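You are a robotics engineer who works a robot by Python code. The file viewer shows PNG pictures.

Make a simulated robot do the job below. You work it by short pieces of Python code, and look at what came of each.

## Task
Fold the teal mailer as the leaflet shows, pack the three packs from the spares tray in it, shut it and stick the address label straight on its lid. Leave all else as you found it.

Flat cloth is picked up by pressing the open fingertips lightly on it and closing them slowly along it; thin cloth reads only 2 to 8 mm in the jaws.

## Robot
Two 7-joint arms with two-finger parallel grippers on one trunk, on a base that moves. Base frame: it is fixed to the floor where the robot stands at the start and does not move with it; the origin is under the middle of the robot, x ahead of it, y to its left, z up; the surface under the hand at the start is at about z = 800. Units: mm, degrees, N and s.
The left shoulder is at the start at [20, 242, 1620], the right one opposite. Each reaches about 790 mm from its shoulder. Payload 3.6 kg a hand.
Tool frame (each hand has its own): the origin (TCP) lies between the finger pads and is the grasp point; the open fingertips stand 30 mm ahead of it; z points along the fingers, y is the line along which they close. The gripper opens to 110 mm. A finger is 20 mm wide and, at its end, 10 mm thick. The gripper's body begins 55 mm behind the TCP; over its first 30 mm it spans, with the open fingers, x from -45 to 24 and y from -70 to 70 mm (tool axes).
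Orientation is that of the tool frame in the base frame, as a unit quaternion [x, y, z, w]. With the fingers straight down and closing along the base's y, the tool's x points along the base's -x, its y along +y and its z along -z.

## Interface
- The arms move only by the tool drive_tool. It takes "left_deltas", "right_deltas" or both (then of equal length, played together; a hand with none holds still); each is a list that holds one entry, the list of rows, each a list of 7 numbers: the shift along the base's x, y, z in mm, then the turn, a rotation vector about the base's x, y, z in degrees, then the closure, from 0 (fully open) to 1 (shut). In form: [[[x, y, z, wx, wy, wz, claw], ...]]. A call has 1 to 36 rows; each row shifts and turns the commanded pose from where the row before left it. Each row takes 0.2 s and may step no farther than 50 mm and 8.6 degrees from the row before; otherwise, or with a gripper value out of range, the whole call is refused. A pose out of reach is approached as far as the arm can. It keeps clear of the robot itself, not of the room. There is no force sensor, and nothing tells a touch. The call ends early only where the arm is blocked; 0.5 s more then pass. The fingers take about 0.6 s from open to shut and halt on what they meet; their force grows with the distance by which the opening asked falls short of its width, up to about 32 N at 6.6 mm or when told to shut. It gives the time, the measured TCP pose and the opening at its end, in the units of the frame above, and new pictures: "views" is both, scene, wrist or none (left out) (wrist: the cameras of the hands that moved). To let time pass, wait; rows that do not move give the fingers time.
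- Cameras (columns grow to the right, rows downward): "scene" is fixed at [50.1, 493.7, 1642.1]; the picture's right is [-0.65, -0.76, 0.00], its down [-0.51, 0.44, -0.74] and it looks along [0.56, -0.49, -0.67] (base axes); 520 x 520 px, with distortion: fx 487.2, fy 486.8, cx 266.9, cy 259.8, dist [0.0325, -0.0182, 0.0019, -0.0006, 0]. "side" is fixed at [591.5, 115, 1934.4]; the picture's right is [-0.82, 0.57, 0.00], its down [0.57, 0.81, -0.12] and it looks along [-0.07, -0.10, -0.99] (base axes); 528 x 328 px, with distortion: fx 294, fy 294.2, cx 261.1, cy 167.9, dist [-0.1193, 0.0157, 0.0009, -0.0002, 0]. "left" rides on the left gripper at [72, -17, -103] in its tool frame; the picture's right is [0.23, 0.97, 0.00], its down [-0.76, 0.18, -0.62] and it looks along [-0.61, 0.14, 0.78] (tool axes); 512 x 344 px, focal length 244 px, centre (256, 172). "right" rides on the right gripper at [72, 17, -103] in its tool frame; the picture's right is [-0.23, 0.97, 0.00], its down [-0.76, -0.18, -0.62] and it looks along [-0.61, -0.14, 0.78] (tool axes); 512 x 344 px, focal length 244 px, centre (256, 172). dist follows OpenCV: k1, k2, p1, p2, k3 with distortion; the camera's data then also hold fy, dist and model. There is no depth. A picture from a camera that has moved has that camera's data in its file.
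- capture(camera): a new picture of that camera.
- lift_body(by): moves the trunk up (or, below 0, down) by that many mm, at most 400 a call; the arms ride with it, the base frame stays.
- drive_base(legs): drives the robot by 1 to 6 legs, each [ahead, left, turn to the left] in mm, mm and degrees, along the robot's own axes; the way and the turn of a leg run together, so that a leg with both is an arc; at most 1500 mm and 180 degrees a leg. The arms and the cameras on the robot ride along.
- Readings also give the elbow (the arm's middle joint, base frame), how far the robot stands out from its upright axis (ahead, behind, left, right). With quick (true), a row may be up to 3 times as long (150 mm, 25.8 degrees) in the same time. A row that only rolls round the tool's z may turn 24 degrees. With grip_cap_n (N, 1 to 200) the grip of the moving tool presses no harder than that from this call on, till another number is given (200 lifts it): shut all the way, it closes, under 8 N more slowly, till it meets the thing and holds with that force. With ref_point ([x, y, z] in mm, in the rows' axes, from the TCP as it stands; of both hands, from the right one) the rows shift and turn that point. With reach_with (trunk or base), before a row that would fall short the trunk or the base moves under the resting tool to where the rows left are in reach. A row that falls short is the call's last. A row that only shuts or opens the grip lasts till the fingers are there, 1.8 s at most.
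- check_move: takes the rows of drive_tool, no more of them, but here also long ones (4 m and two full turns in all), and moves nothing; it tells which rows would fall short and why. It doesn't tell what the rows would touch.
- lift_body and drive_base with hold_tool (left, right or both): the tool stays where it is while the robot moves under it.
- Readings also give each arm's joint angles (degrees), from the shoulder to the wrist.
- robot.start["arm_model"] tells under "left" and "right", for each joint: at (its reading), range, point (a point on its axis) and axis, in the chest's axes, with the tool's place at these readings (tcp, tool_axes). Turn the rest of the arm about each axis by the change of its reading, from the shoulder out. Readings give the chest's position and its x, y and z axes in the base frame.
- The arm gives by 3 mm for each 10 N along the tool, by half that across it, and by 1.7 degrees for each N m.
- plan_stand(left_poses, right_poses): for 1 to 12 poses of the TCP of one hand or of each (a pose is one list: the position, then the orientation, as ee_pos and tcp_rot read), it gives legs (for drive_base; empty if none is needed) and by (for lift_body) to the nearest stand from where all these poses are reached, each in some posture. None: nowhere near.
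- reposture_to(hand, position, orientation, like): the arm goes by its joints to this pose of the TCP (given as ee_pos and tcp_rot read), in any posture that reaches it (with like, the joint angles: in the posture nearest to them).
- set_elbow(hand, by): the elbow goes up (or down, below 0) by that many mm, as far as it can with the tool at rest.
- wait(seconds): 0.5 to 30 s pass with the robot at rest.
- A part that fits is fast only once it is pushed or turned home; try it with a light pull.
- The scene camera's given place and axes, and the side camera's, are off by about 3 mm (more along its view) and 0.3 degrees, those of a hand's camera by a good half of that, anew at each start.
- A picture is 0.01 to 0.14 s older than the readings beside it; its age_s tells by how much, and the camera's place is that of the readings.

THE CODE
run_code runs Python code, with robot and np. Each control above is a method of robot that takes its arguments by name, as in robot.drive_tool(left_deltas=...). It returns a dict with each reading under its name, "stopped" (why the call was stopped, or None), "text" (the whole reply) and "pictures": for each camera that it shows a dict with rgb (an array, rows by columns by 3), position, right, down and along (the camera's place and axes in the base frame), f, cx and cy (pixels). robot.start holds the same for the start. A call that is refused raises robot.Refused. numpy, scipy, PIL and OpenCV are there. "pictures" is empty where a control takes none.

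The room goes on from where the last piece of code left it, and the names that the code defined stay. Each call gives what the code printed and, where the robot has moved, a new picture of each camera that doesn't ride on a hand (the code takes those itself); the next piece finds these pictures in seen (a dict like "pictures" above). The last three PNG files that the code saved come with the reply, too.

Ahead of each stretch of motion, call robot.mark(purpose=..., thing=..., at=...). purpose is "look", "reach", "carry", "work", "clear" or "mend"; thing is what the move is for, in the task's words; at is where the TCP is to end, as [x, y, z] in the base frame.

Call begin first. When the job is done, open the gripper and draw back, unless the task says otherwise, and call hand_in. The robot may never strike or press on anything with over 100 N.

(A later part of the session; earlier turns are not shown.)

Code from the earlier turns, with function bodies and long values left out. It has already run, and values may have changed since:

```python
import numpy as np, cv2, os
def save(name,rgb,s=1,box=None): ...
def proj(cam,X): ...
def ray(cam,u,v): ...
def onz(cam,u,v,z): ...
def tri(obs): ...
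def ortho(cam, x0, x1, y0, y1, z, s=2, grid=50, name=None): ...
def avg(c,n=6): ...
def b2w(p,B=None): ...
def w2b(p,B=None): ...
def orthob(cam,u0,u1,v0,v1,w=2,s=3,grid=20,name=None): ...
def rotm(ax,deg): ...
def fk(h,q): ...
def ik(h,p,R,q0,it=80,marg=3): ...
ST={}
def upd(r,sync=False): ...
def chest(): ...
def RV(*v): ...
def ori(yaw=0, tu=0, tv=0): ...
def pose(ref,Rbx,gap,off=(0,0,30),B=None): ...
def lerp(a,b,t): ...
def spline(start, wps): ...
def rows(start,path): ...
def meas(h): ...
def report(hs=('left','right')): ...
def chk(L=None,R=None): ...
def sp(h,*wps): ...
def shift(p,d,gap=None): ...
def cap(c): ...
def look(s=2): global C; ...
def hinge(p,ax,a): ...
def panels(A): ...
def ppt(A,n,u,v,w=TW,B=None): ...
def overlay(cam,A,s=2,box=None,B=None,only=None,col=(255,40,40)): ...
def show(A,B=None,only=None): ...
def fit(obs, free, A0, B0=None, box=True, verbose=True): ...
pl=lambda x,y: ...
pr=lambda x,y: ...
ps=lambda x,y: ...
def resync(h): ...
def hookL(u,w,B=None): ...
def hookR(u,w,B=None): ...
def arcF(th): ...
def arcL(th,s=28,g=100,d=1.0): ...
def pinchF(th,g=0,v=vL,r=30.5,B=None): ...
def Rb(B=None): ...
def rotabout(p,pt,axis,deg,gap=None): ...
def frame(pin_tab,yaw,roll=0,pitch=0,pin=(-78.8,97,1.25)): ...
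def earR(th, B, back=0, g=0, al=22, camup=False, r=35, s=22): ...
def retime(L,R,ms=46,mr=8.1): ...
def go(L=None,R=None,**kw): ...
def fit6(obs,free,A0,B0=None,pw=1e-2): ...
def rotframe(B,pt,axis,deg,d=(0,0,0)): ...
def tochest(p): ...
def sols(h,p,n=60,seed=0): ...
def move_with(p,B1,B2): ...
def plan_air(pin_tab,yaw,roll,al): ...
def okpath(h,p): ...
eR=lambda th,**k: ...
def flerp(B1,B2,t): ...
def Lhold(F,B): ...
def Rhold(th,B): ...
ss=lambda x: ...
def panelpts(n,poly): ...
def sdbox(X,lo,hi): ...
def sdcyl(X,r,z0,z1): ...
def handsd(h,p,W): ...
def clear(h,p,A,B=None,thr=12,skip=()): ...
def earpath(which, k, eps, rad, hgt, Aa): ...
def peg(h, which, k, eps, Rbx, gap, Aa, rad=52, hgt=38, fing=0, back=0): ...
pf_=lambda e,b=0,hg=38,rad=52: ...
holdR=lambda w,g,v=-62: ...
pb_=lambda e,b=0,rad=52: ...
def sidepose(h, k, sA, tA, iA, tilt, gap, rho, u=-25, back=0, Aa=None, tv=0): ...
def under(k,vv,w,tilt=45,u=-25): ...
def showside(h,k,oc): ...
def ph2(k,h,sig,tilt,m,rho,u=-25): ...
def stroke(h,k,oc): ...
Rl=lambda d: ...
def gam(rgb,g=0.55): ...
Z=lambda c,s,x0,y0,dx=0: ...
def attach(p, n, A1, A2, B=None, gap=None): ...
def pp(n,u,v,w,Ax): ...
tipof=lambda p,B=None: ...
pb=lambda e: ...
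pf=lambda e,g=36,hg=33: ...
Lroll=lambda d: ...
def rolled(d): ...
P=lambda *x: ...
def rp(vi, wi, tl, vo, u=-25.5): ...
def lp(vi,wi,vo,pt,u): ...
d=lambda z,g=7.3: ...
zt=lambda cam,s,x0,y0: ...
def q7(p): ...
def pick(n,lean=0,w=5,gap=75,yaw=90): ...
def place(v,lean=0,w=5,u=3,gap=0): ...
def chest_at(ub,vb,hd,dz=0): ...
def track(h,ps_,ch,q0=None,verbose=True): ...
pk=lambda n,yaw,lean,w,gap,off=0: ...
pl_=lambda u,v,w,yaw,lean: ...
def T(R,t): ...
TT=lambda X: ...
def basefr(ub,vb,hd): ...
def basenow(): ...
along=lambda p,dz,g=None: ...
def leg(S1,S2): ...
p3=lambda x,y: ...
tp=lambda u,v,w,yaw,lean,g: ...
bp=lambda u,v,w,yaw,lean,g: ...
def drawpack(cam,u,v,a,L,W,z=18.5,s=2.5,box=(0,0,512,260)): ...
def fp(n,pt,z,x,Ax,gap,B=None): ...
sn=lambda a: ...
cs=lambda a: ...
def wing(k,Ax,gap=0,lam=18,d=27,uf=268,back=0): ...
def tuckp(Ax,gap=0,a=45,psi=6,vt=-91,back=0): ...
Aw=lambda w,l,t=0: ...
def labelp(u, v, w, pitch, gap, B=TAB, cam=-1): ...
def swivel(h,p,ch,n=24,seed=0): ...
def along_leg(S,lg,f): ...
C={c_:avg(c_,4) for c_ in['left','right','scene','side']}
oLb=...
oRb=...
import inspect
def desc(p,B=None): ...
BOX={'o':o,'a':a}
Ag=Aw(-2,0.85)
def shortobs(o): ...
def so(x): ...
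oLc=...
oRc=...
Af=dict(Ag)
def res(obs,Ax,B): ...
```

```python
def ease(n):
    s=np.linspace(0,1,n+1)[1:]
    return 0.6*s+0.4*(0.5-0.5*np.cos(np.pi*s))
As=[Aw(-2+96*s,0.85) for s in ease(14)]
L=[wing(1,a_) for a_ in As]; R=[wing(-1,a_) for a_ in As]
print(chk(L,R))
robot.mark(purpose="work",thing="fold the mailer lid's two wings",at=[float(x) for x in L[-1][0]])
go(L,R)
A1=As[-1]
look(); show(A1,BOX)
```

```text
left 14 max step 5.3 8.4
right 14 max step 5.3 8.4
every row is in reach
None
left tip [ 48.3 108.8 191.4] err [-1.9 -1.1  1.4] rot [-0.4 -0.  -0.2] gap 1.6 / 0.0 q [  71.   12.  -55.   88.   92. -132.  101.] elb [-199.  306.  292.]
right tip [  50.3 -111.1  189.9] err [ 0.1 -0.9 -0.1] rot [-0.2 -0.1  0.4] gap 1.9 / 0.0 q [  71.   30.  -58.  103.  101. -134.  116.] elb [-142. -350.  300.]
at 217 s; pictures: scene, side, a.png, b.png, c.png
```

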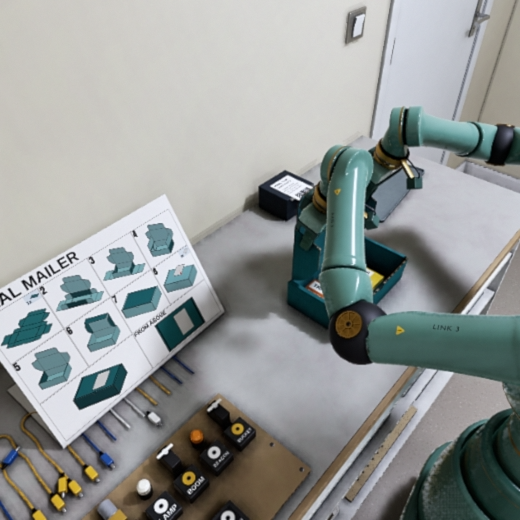

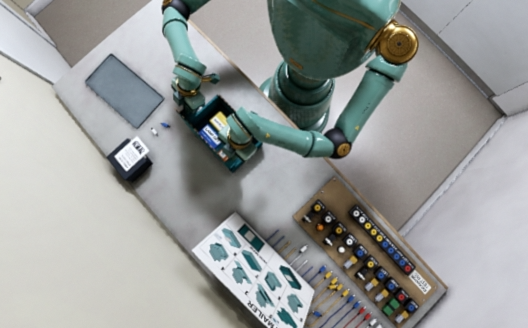

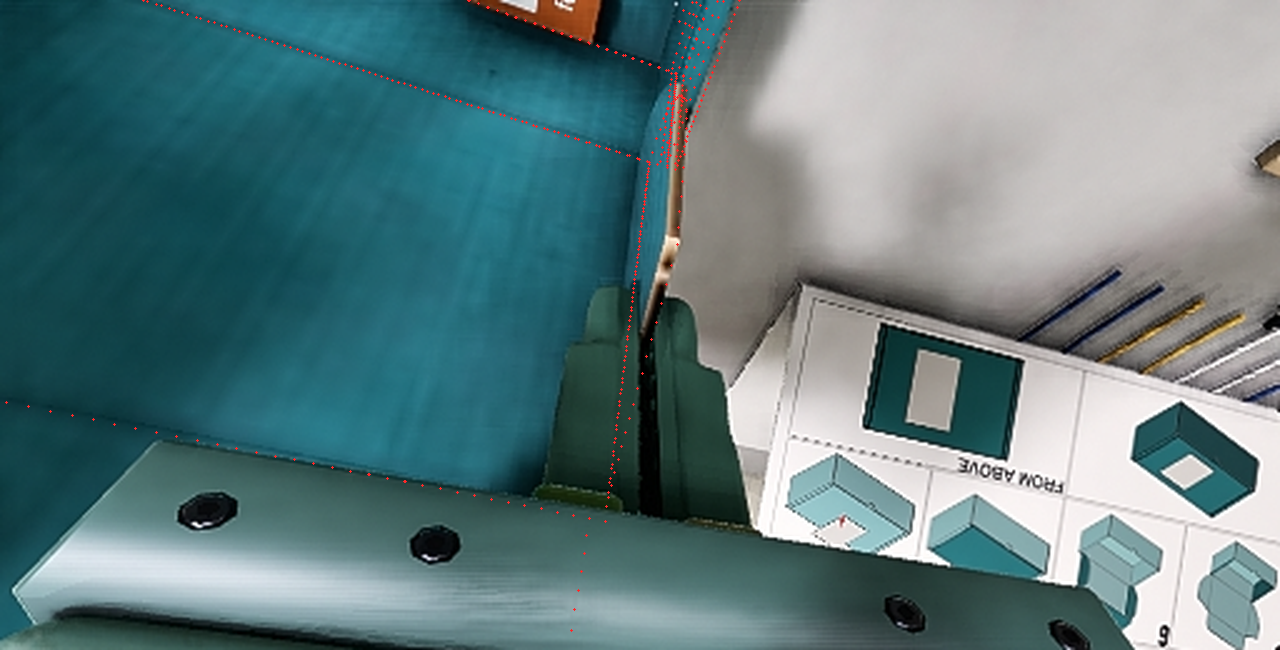

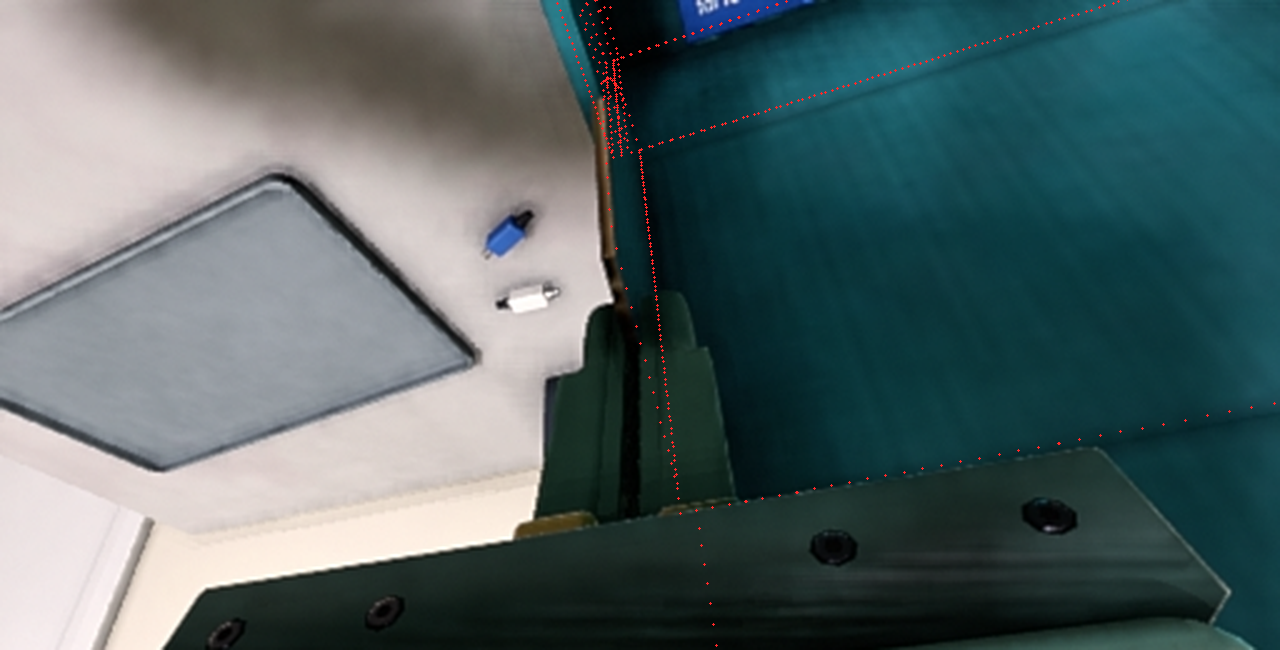

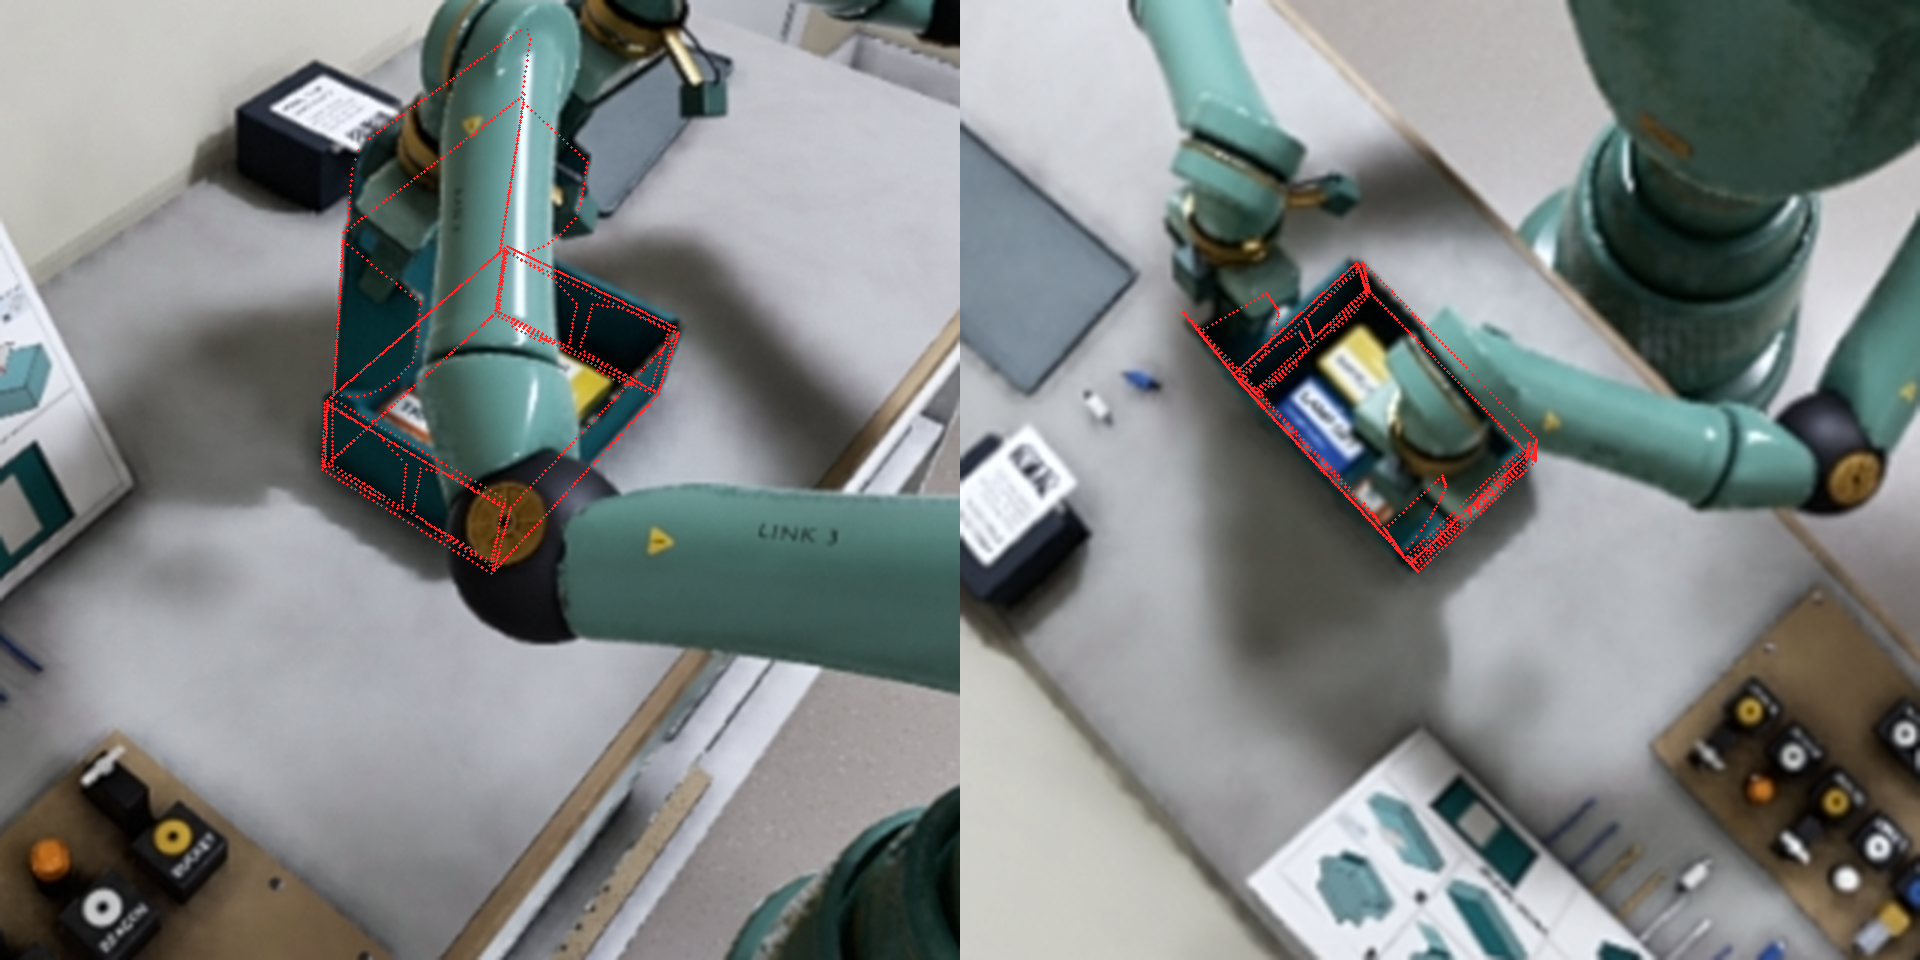

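```python
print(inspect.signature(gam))
aL=avg('left',6); aR=avg('right',6)
print(type(aL))
rgbL=aL['rgb'] if isinstance(aL,dict) else aL
rgbR=aR['rgb'] if isinstance(aR,dict) else aR
save('a.png',gam(rgbL),8,(210,0,330,130)); save('b.png',gam(rgbR),8,(190,0,310,130))
```

```text
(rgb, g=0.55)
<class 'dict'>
at 217 s; pictures: a.png, b.png
```

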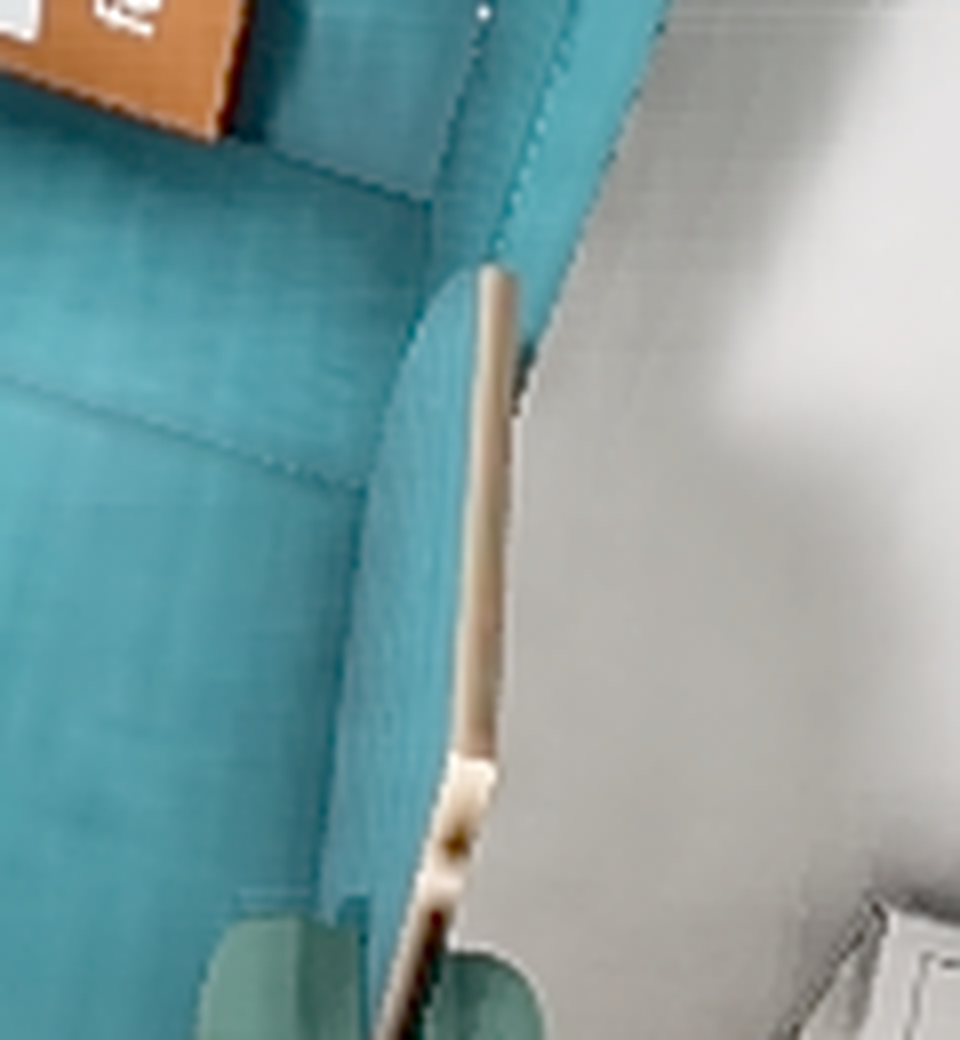

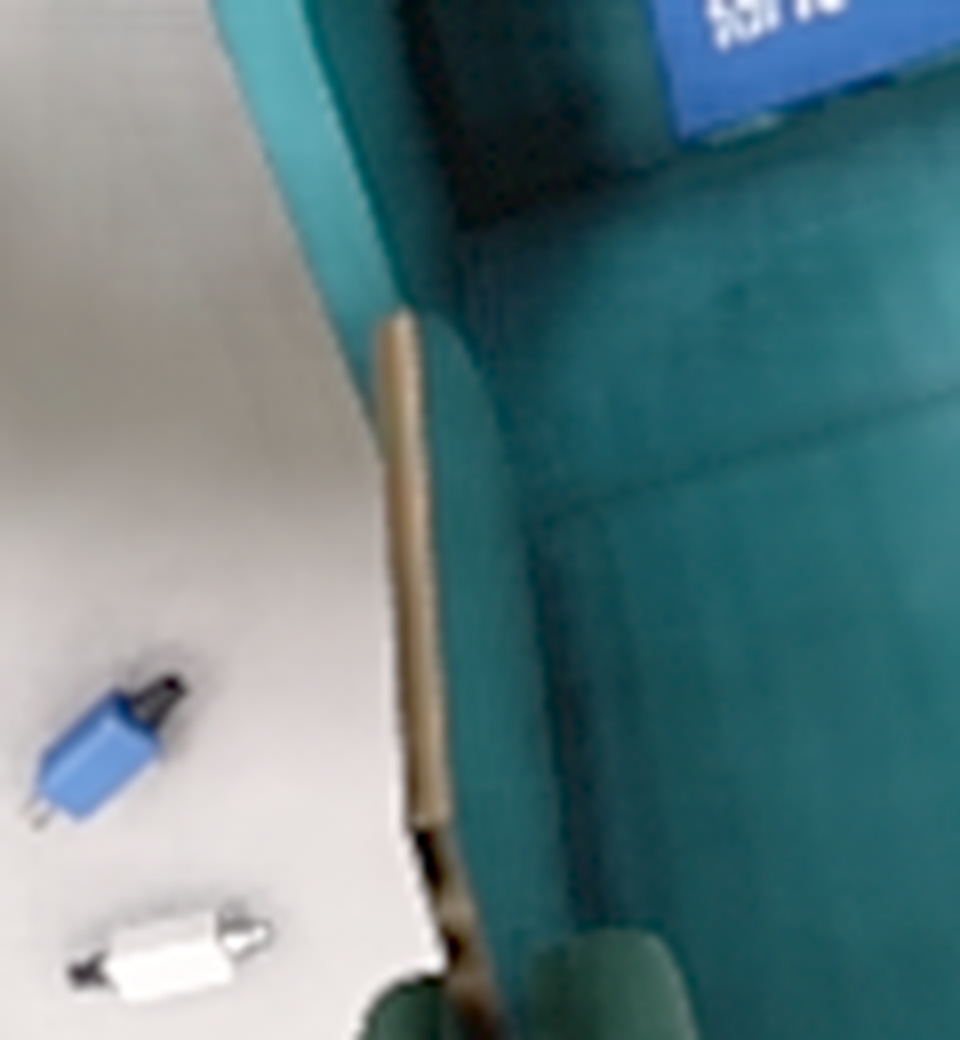

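```python
zl=zt(aL,8,210,0); zr=zt(aR,8,190,0)
def onw(z,x,y,w):
    cam,px=z(x,y); return w2b(onz(cam,px[0],px[1],800+w),BOX)
print('L floor corner',onw(zl,432,203,2.5))
print('L wall inner',onw(zl,575,0,75),onw(zl,497,255,75),'outer',onw(zl,668,0,75),onw(zl,530,355,75))
print('L wing corner outer face',onw(zl,495,762,199.5),'inner',onw(zl,455,758,199.5))
for w in (120,130,140): print(' L wing edge',w,onw(zl,517,280,w),onw(zl,512,450,w+20))
print('L hinge',onw(zl,365,490,73.7),onw(zl,0,375,73.7))
print('R floor corner',onw(zr,462,232,2.5))
print('R wall inner',onw(zr,305,0,75),onw(zr,405,300,75),'outer',onw(zr,212,0,75),onw(zr,375,420,75))
print('R wing corner outer face',onw(zr,408,830,199.5),'inner',onw(zr,448,822,199.5))
for w in (120,130,140): print(' R wing edge',w,onw(zr,377,335,w),onw(zr,385,500,w+20))
print('R hinge',onw(zr,535,522,73.7),onw(zr,960,390,73.7))
```

```text
Traceback (most recent call last):
  File "code135", line 5, in <module>
    print('L floor corner',onw(zl,432,203,2.5))
                           ~~~^^^^^^^^^^^^^^^^
  File "code135", line 4, in onw
    cam,px=z(x,y); return w2b(onz(cam,px[0],px[1],800+w),BOX)
    ^^^^^^
ValueError: too many values to unpack (expected 2)
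at 217 s; pictures: none, as the robot has not moved
```

```python
print(so(zl(10,10)))
def onw(z,x,y,w,B=None):
    o=z(x,y); cam=o[0]; px=np.ravel(o[1:]) 
    return w2b(onz(cam,px[0],px[1],800+w),B or BOX)
print('L floor corner',onw(zl,432,203,2.5))
print('L wall inner',onw(zl,575,0,75),onw(zl,497,255,75),'outer',onw(zl,668,0,75),onw(zl,530,355,75))
print('L wing corner outer face',onw(zl,495,762,199.5),'inner',onw(zl,455,758,199.5))
for w in (120,130,140): print(' L wing edge',w,onw(zl,517,280,w),onw(zl,512,450,w+20))
print('L hinge',onw(zl,365,490,73.7),onw(zl,0,375,73.7))
print('R floor corner',onw(zr,462,232,2.5))
print('R wall inner',onw(zr,305,0,75),onw(zr,405,300,75),'outer',onw(zr,212,0,75),onw(zr,375,420,75))
print('R wing corner outer face',onw(zr,408,830,199.5),'inner',onw(zr,448,822,199.5))
for w in (120,130,140): print(' R wing edge',w,onw(zr,377,335,w),onw(zr,385,500,w+20))
print('R hinge',onw(zr,535,522,73.7),onw(zr,960,390,73.7))
```

```text
('cam', 210.8, 0.8)
L floor corner [ 76.37 110.67   2.5 ]
L wall inner [ 19.22 112.09  75.  ] [ 44.52 112.92  75.  ] outer [ 16.39 120.67  75.  ] [ 53.67 120.1   75.  ]
L wing corner outer face [ 10.79 107.28 199.5 ] inner [ 11.33 104.97 199.5 ]
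 L wing edge 120 [ 23.83 109.77 120.  ] [ 26.96 111.38 140.  ]
 L wing edge 130 [ 18.83 108.42 130.  ] [ 21.11 109.74 150.  ]
 L wing edge 140 [ 13.83 107.06 140.  ] [ 15.25 108.1  160.  ]
L hinge [ 76.5  107.12  73.7 ] [76.81 62.44 73.7 ]
R floor corner [  84.07 -118.03    2.5 ]
R wall inner [  22.52 -118.37   75.  ] [  53.13 -118.66   75.  ] outer [  19.77 -126.98   75.  ] [  65.16 -126.54   75.  ]
R wing corner outer face [  19.23 -111.36  199.5 ] inner [  19.46 -108.85  199.5 ]
 R wing edge 120 [  31.97 -115.64  120.  ] [  34.87 -116.55  140.  ]
 R wing edge 130 [  26.67 -114.02  130.  ] [  28.68 -114.66  150.  ]
 R wing edge 140 [  21.36 -112.4   140.  ] [  22.5  -112.77  160.  ]
R hinge [  84.59 -112.55   73.7 ] [ 84.3  -60.04  73.7 ]
at 217 s; pictures: none, as the robot has not moved
```

```python
As=[Aw(94,0.85+45*s) for s in ease(9)]
L=[wing(1,a_) for a_ in As]; R=[wing(-1,a_) for a_ in As]
chk(L,R)
robot.mark(purpose="work",thing="shut the mailer's lid, wings inside the walls",at=[float(x) for x in L[-1][0]])
go(L,R)
A1=As[-1]
look(); show(A1,BOX)
```

```text
left 9 max step 16.0 6.1
right 9 max step 16.0 6.1
every row is in reach
left tip [-23.4 109.8 139.1] err [0.2 0.  3.4] rot [-0.4 -0.  -0.5] gap 1.6 / 0.0 q [  48.   29.  -77.  124.   18. -103.  111.] elb [-298.  386.  201.]
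right tip [ -27.  -110.9  136. ] err [-3.3 -0.7  0.4] rot [-0.4  0.  -0. ] gap 1.9 / 0.0 q [  48.   38.  -80.  132.   24. -122.  130.] elb [-222. -396.  216.]
at 219 s; pictures: scene, side, a.png, b.png, c.png
```

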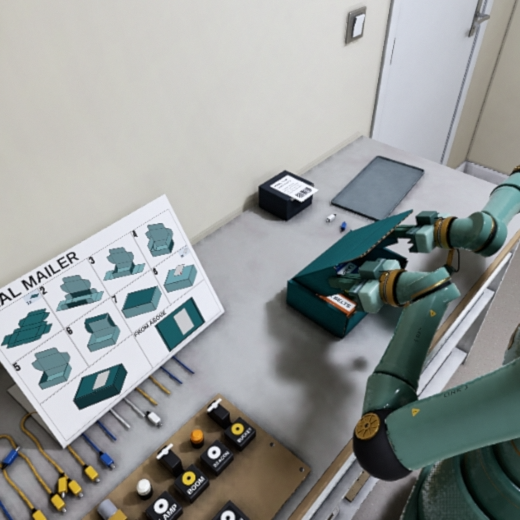

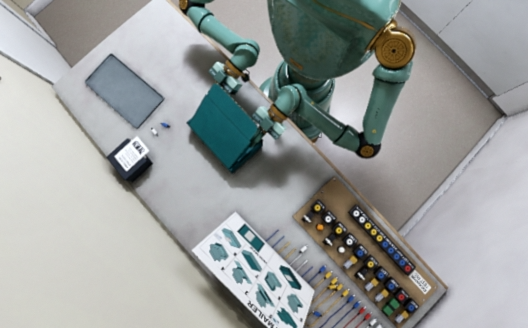

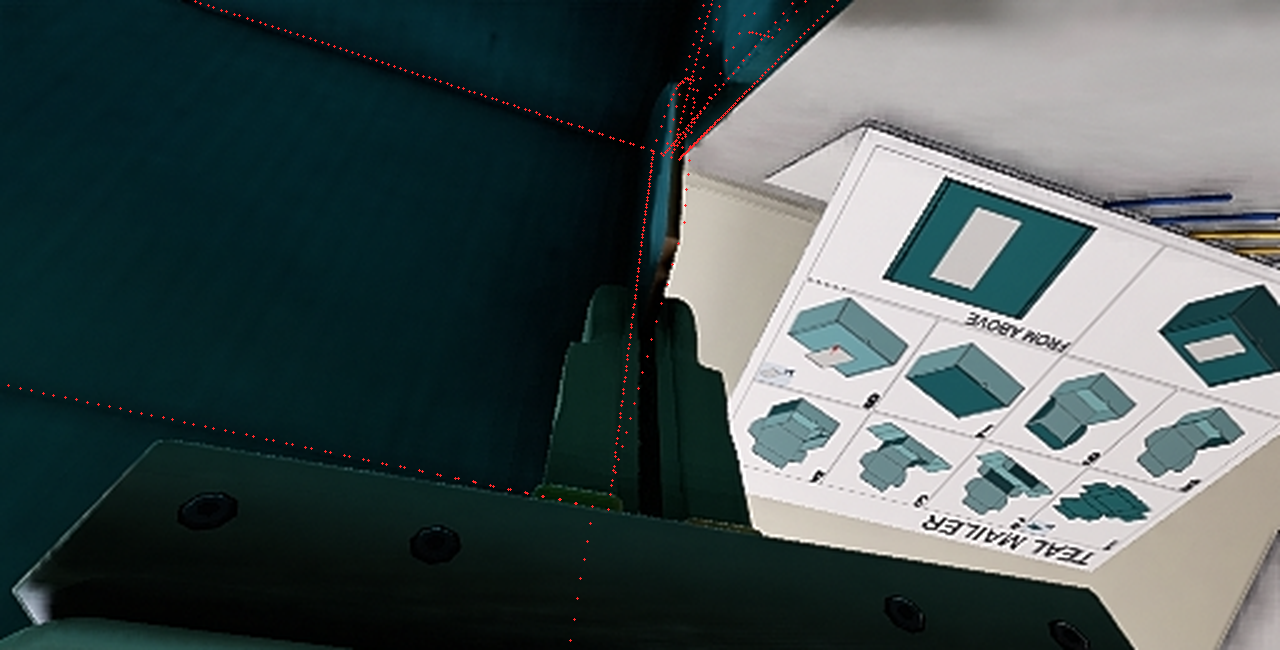

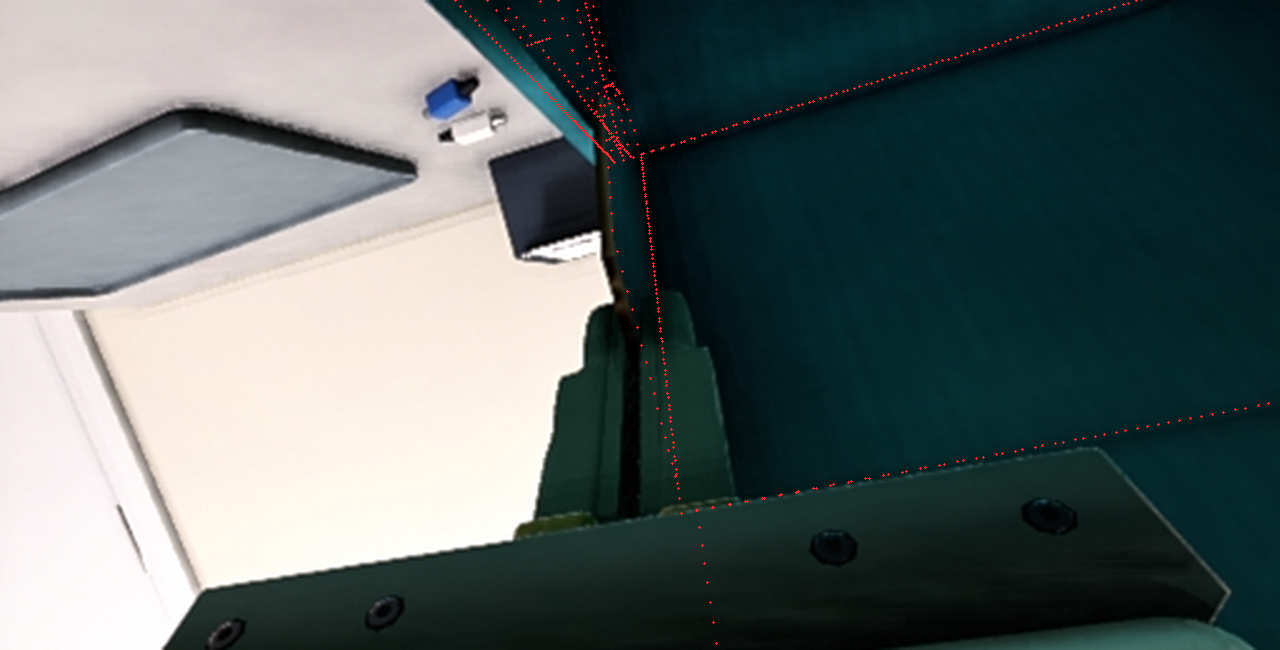

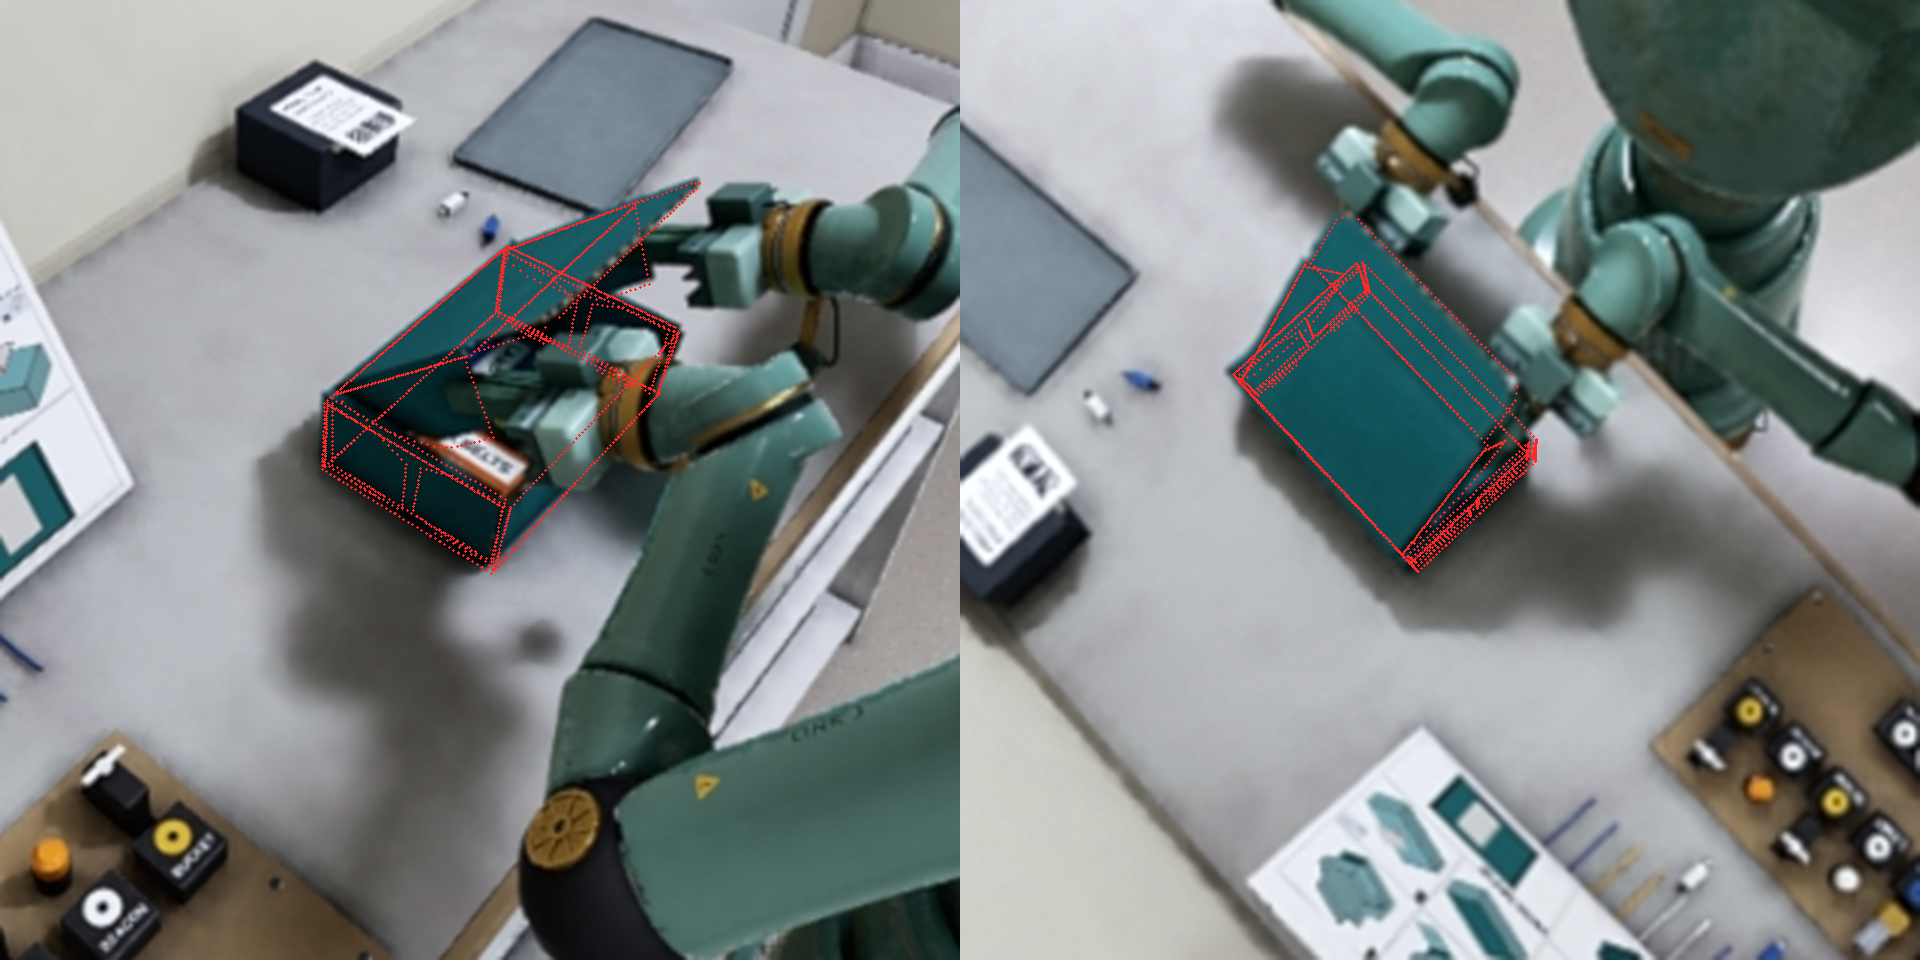

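```python
aL=avg('left',8); aR=avg('right',8); aS=avg('scene',8)
save('a.png',gam(aL['rgb'],0.4),8,(230,0,350,110)); save('b.png',gam(aR['rgb'],0.4),8,(160,0,280,110)); save('c.png',gam(aS['rgb'],0.5),7,(275,200,425,345))
```

```text
at 219 s; pictures: a.png, b.png, c.png
```

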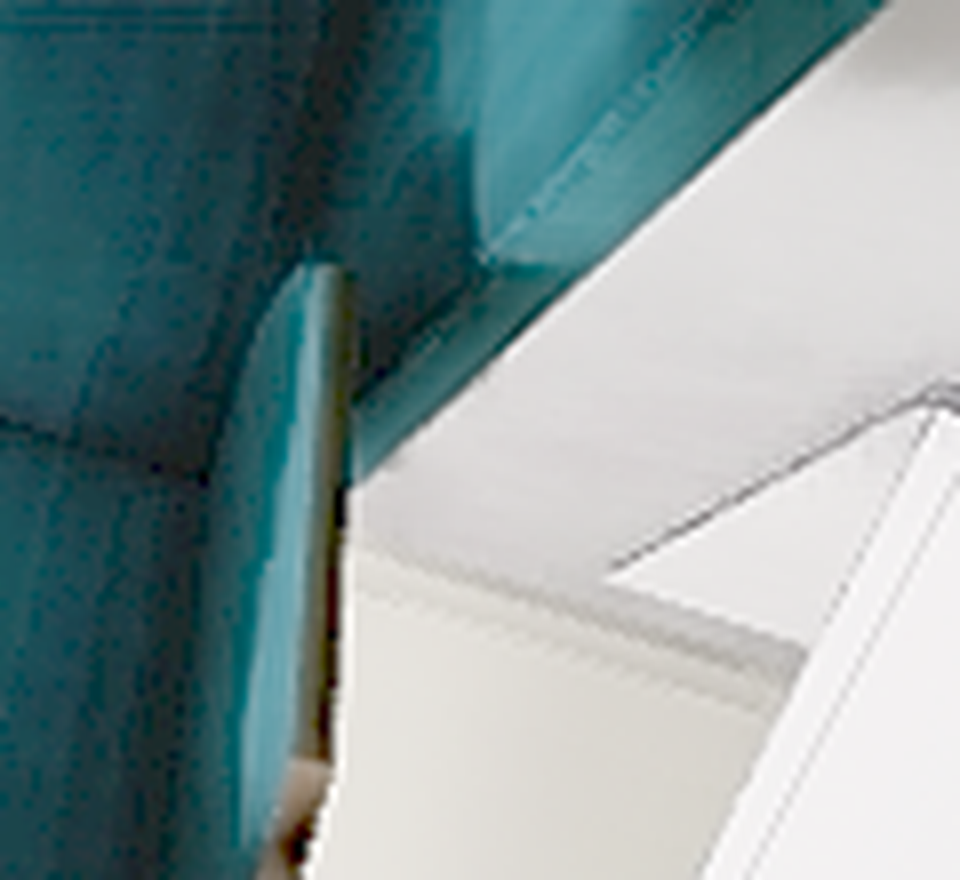

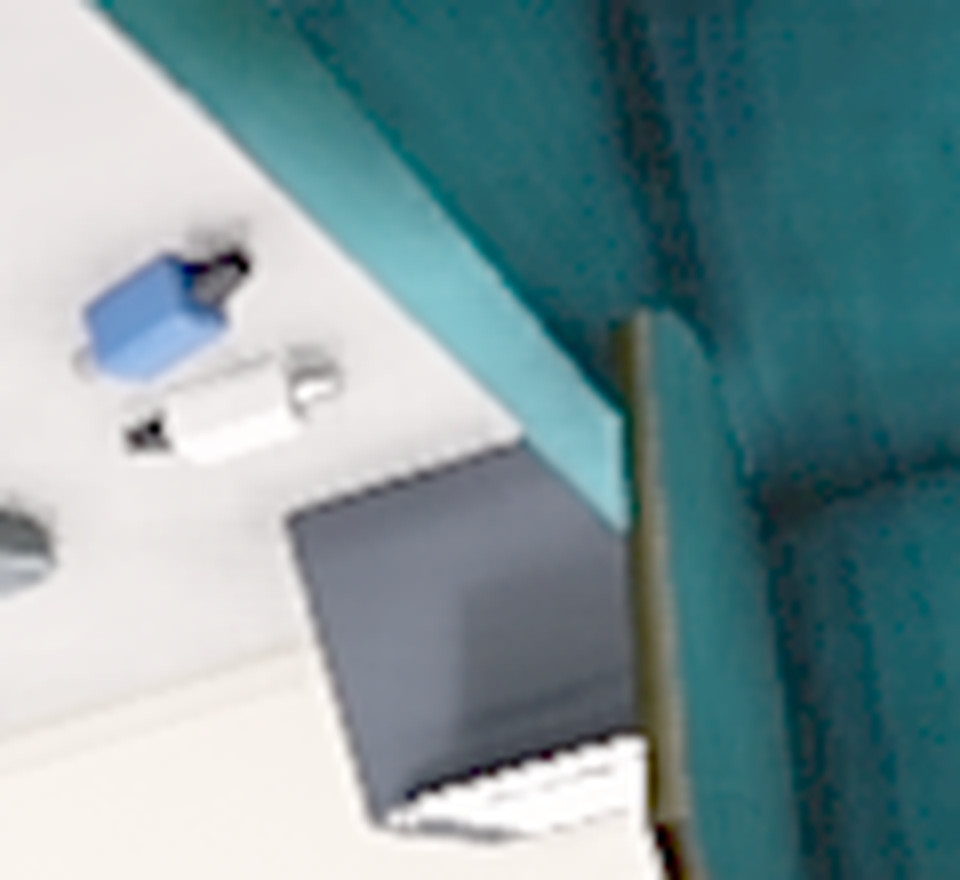

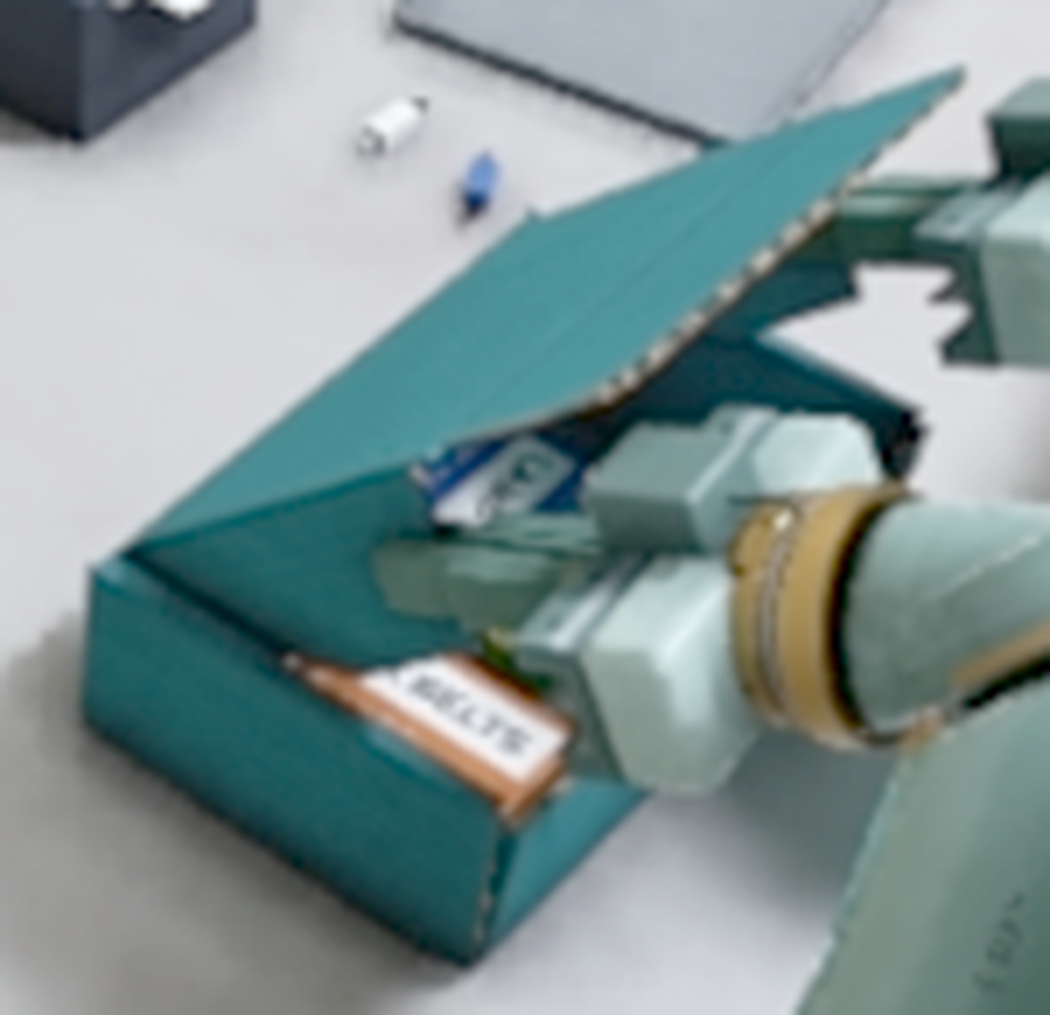

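```python
for l in (55,58,60,62):
    Ax=Aw(94,l)
    print(l,'L',clear('left',wing(1,Ax),Ax,BOX,14),'| R',clear('right',wing(-1,Ax),Ax,BOX,14))
for l,t in [(60,0),(60,50),(60,102),(68,102)]:
    Ax=Aw(90,l,t); p=tuckp(Ax)
    print(l,t,desc(p)); print('   ',clear('right',p,Ax,BOX,14), 'edge',pp('tuck',373,0,1.25,Ax),'hinge',pp('tuck',307,0,1.25,Ax))
print(panels(Aw(90,60,0)).keys() if callable(panels) else type(panels))
print(ST['chest position'],ST['stands out'])
```

```text
55 L mot/tuck:8 f+/wL:-1 f-/wL:-1 | R mot/tuck:8 f+/wR:-1 f-/wR:-1
58 L mot/tuck:8 f+/wL:-1 f-/wL:-1 | R mot/tuck:8 f+/wR:-1 f-/wR:-1
60 L mot/tuck:8 f+/wL:-1 f-/wL:-1 | R mot/tuck:8 f+/wR:-1 f-/wR:-1
62 L mot/tuck:8 f+/wL:-1 f-/wL:-1 | R mot/tuck:8 f+/wR:-1 f-/wR:-1
60 0 tip [-95.  -91.  174.1] x[-0.86 -0.1   0.5 ] y[ 0.5  -0.    0.87] z[-0.09  0.99  0.05] claw 1.000
    f+/tuck:-1 f-/tuck:-1 edge [-113.2    0.   184.6] hinge [-56.04   0.   151.6 ]
60 50 tip [-98.3 -91.  136.2] x[-0.93 -0.1  -0.34] y[-0.34  0.    0.94] z[-0.1   0.99 -0.04] claw 1.000
    f+/tuck:-1 f-/tuck:-1 edge [-118.06    0.    129.03] hinge [-56.04   0.   151.6 ]
60 102 tip [-69.9 -91.  108.8] x[-0.31 -0.1  -0.95] y[-0.95  0.    0.31] z[-0.03  0.99 -0.1 ] claw 1.000
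    f+/tuck:-1 f-/tuck:-1 f+/wR:10 f-/wR:-0 edge [-76.44   0.    88.83] hinge [-56.04   0.   151.6 ]
68 102 tip [-73.4 -91.   87.8] x[-0.17 -0.1  -0.98] y[-0.98  0.    0.17] z[-0.02  0.99 -0.1 ] claw 1.000
    f+/F:4 f-/F:8 f+/eFR:7 f-/eFR:4 f+/tuck:-1 f-/tuck:-1 f+/wR:10 f-/wR:-0 f+/sR:5 f-/sR:3 f+/tR:5 f-/tR:2 f+/iR:5 f-/iR:2 edge [-77.02   0.    67.08] hinge [-65.56   0.   132.08]
dict_keys(['base', 'F', 'eFL', 'eFR', 'B', 'eBL', 'eBR', 'lid', 'tuck', 'wL', 'sL', 'tL', 'iL', 's1L', 's2L', 'wR', 'sR', 'tR', 'iR', 's1R', 's2R'])
[89.1, -260.4, 1213.9] [504.0, 293.0, 434.0, 478.0]
at 219 s; pictures: none, as the robot has not moved
```

```python
As=[Aw(94-2*s,45.85+14.15*s) for s in ease(4)]
L=[wing(1,a_) for a_ in As]; R=[wing(-1,a_) for a_ in As]
chk(L,R)
robot.mark(purpose="work",thing="shut the mailer's lid, wings inside the walls",at=[float(x) for x in L[-1][0]])
go(L,R)
A1=As[-1]
look(); show(A1,BOX)
```

```text
left 4 max step 10.8 4.2
right 4 max step 10.8 4.2
every row is in reach
left tip [-38.1 112.2 109.3] err [-2.4  1.4  0.5] rot [-0.2 -0.  -0.6] gap 1.6 / 0.0 q [ 46.  31. -89. 118. -10. -96. 121.] elb [-320.  392.  189.]
right tip [ -35.9 -112.1  108.8] err [-0.1 -1.1  0. ] rot [-0.4 -0.1  0.2] gap 1.9 / 0.0 q [  46.   38.  -94.  124.   -1. -119.  138.] elb [-234. -394.  201.]
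at 221 s; pictures: scene, side, a.png, b.png, c.png
```

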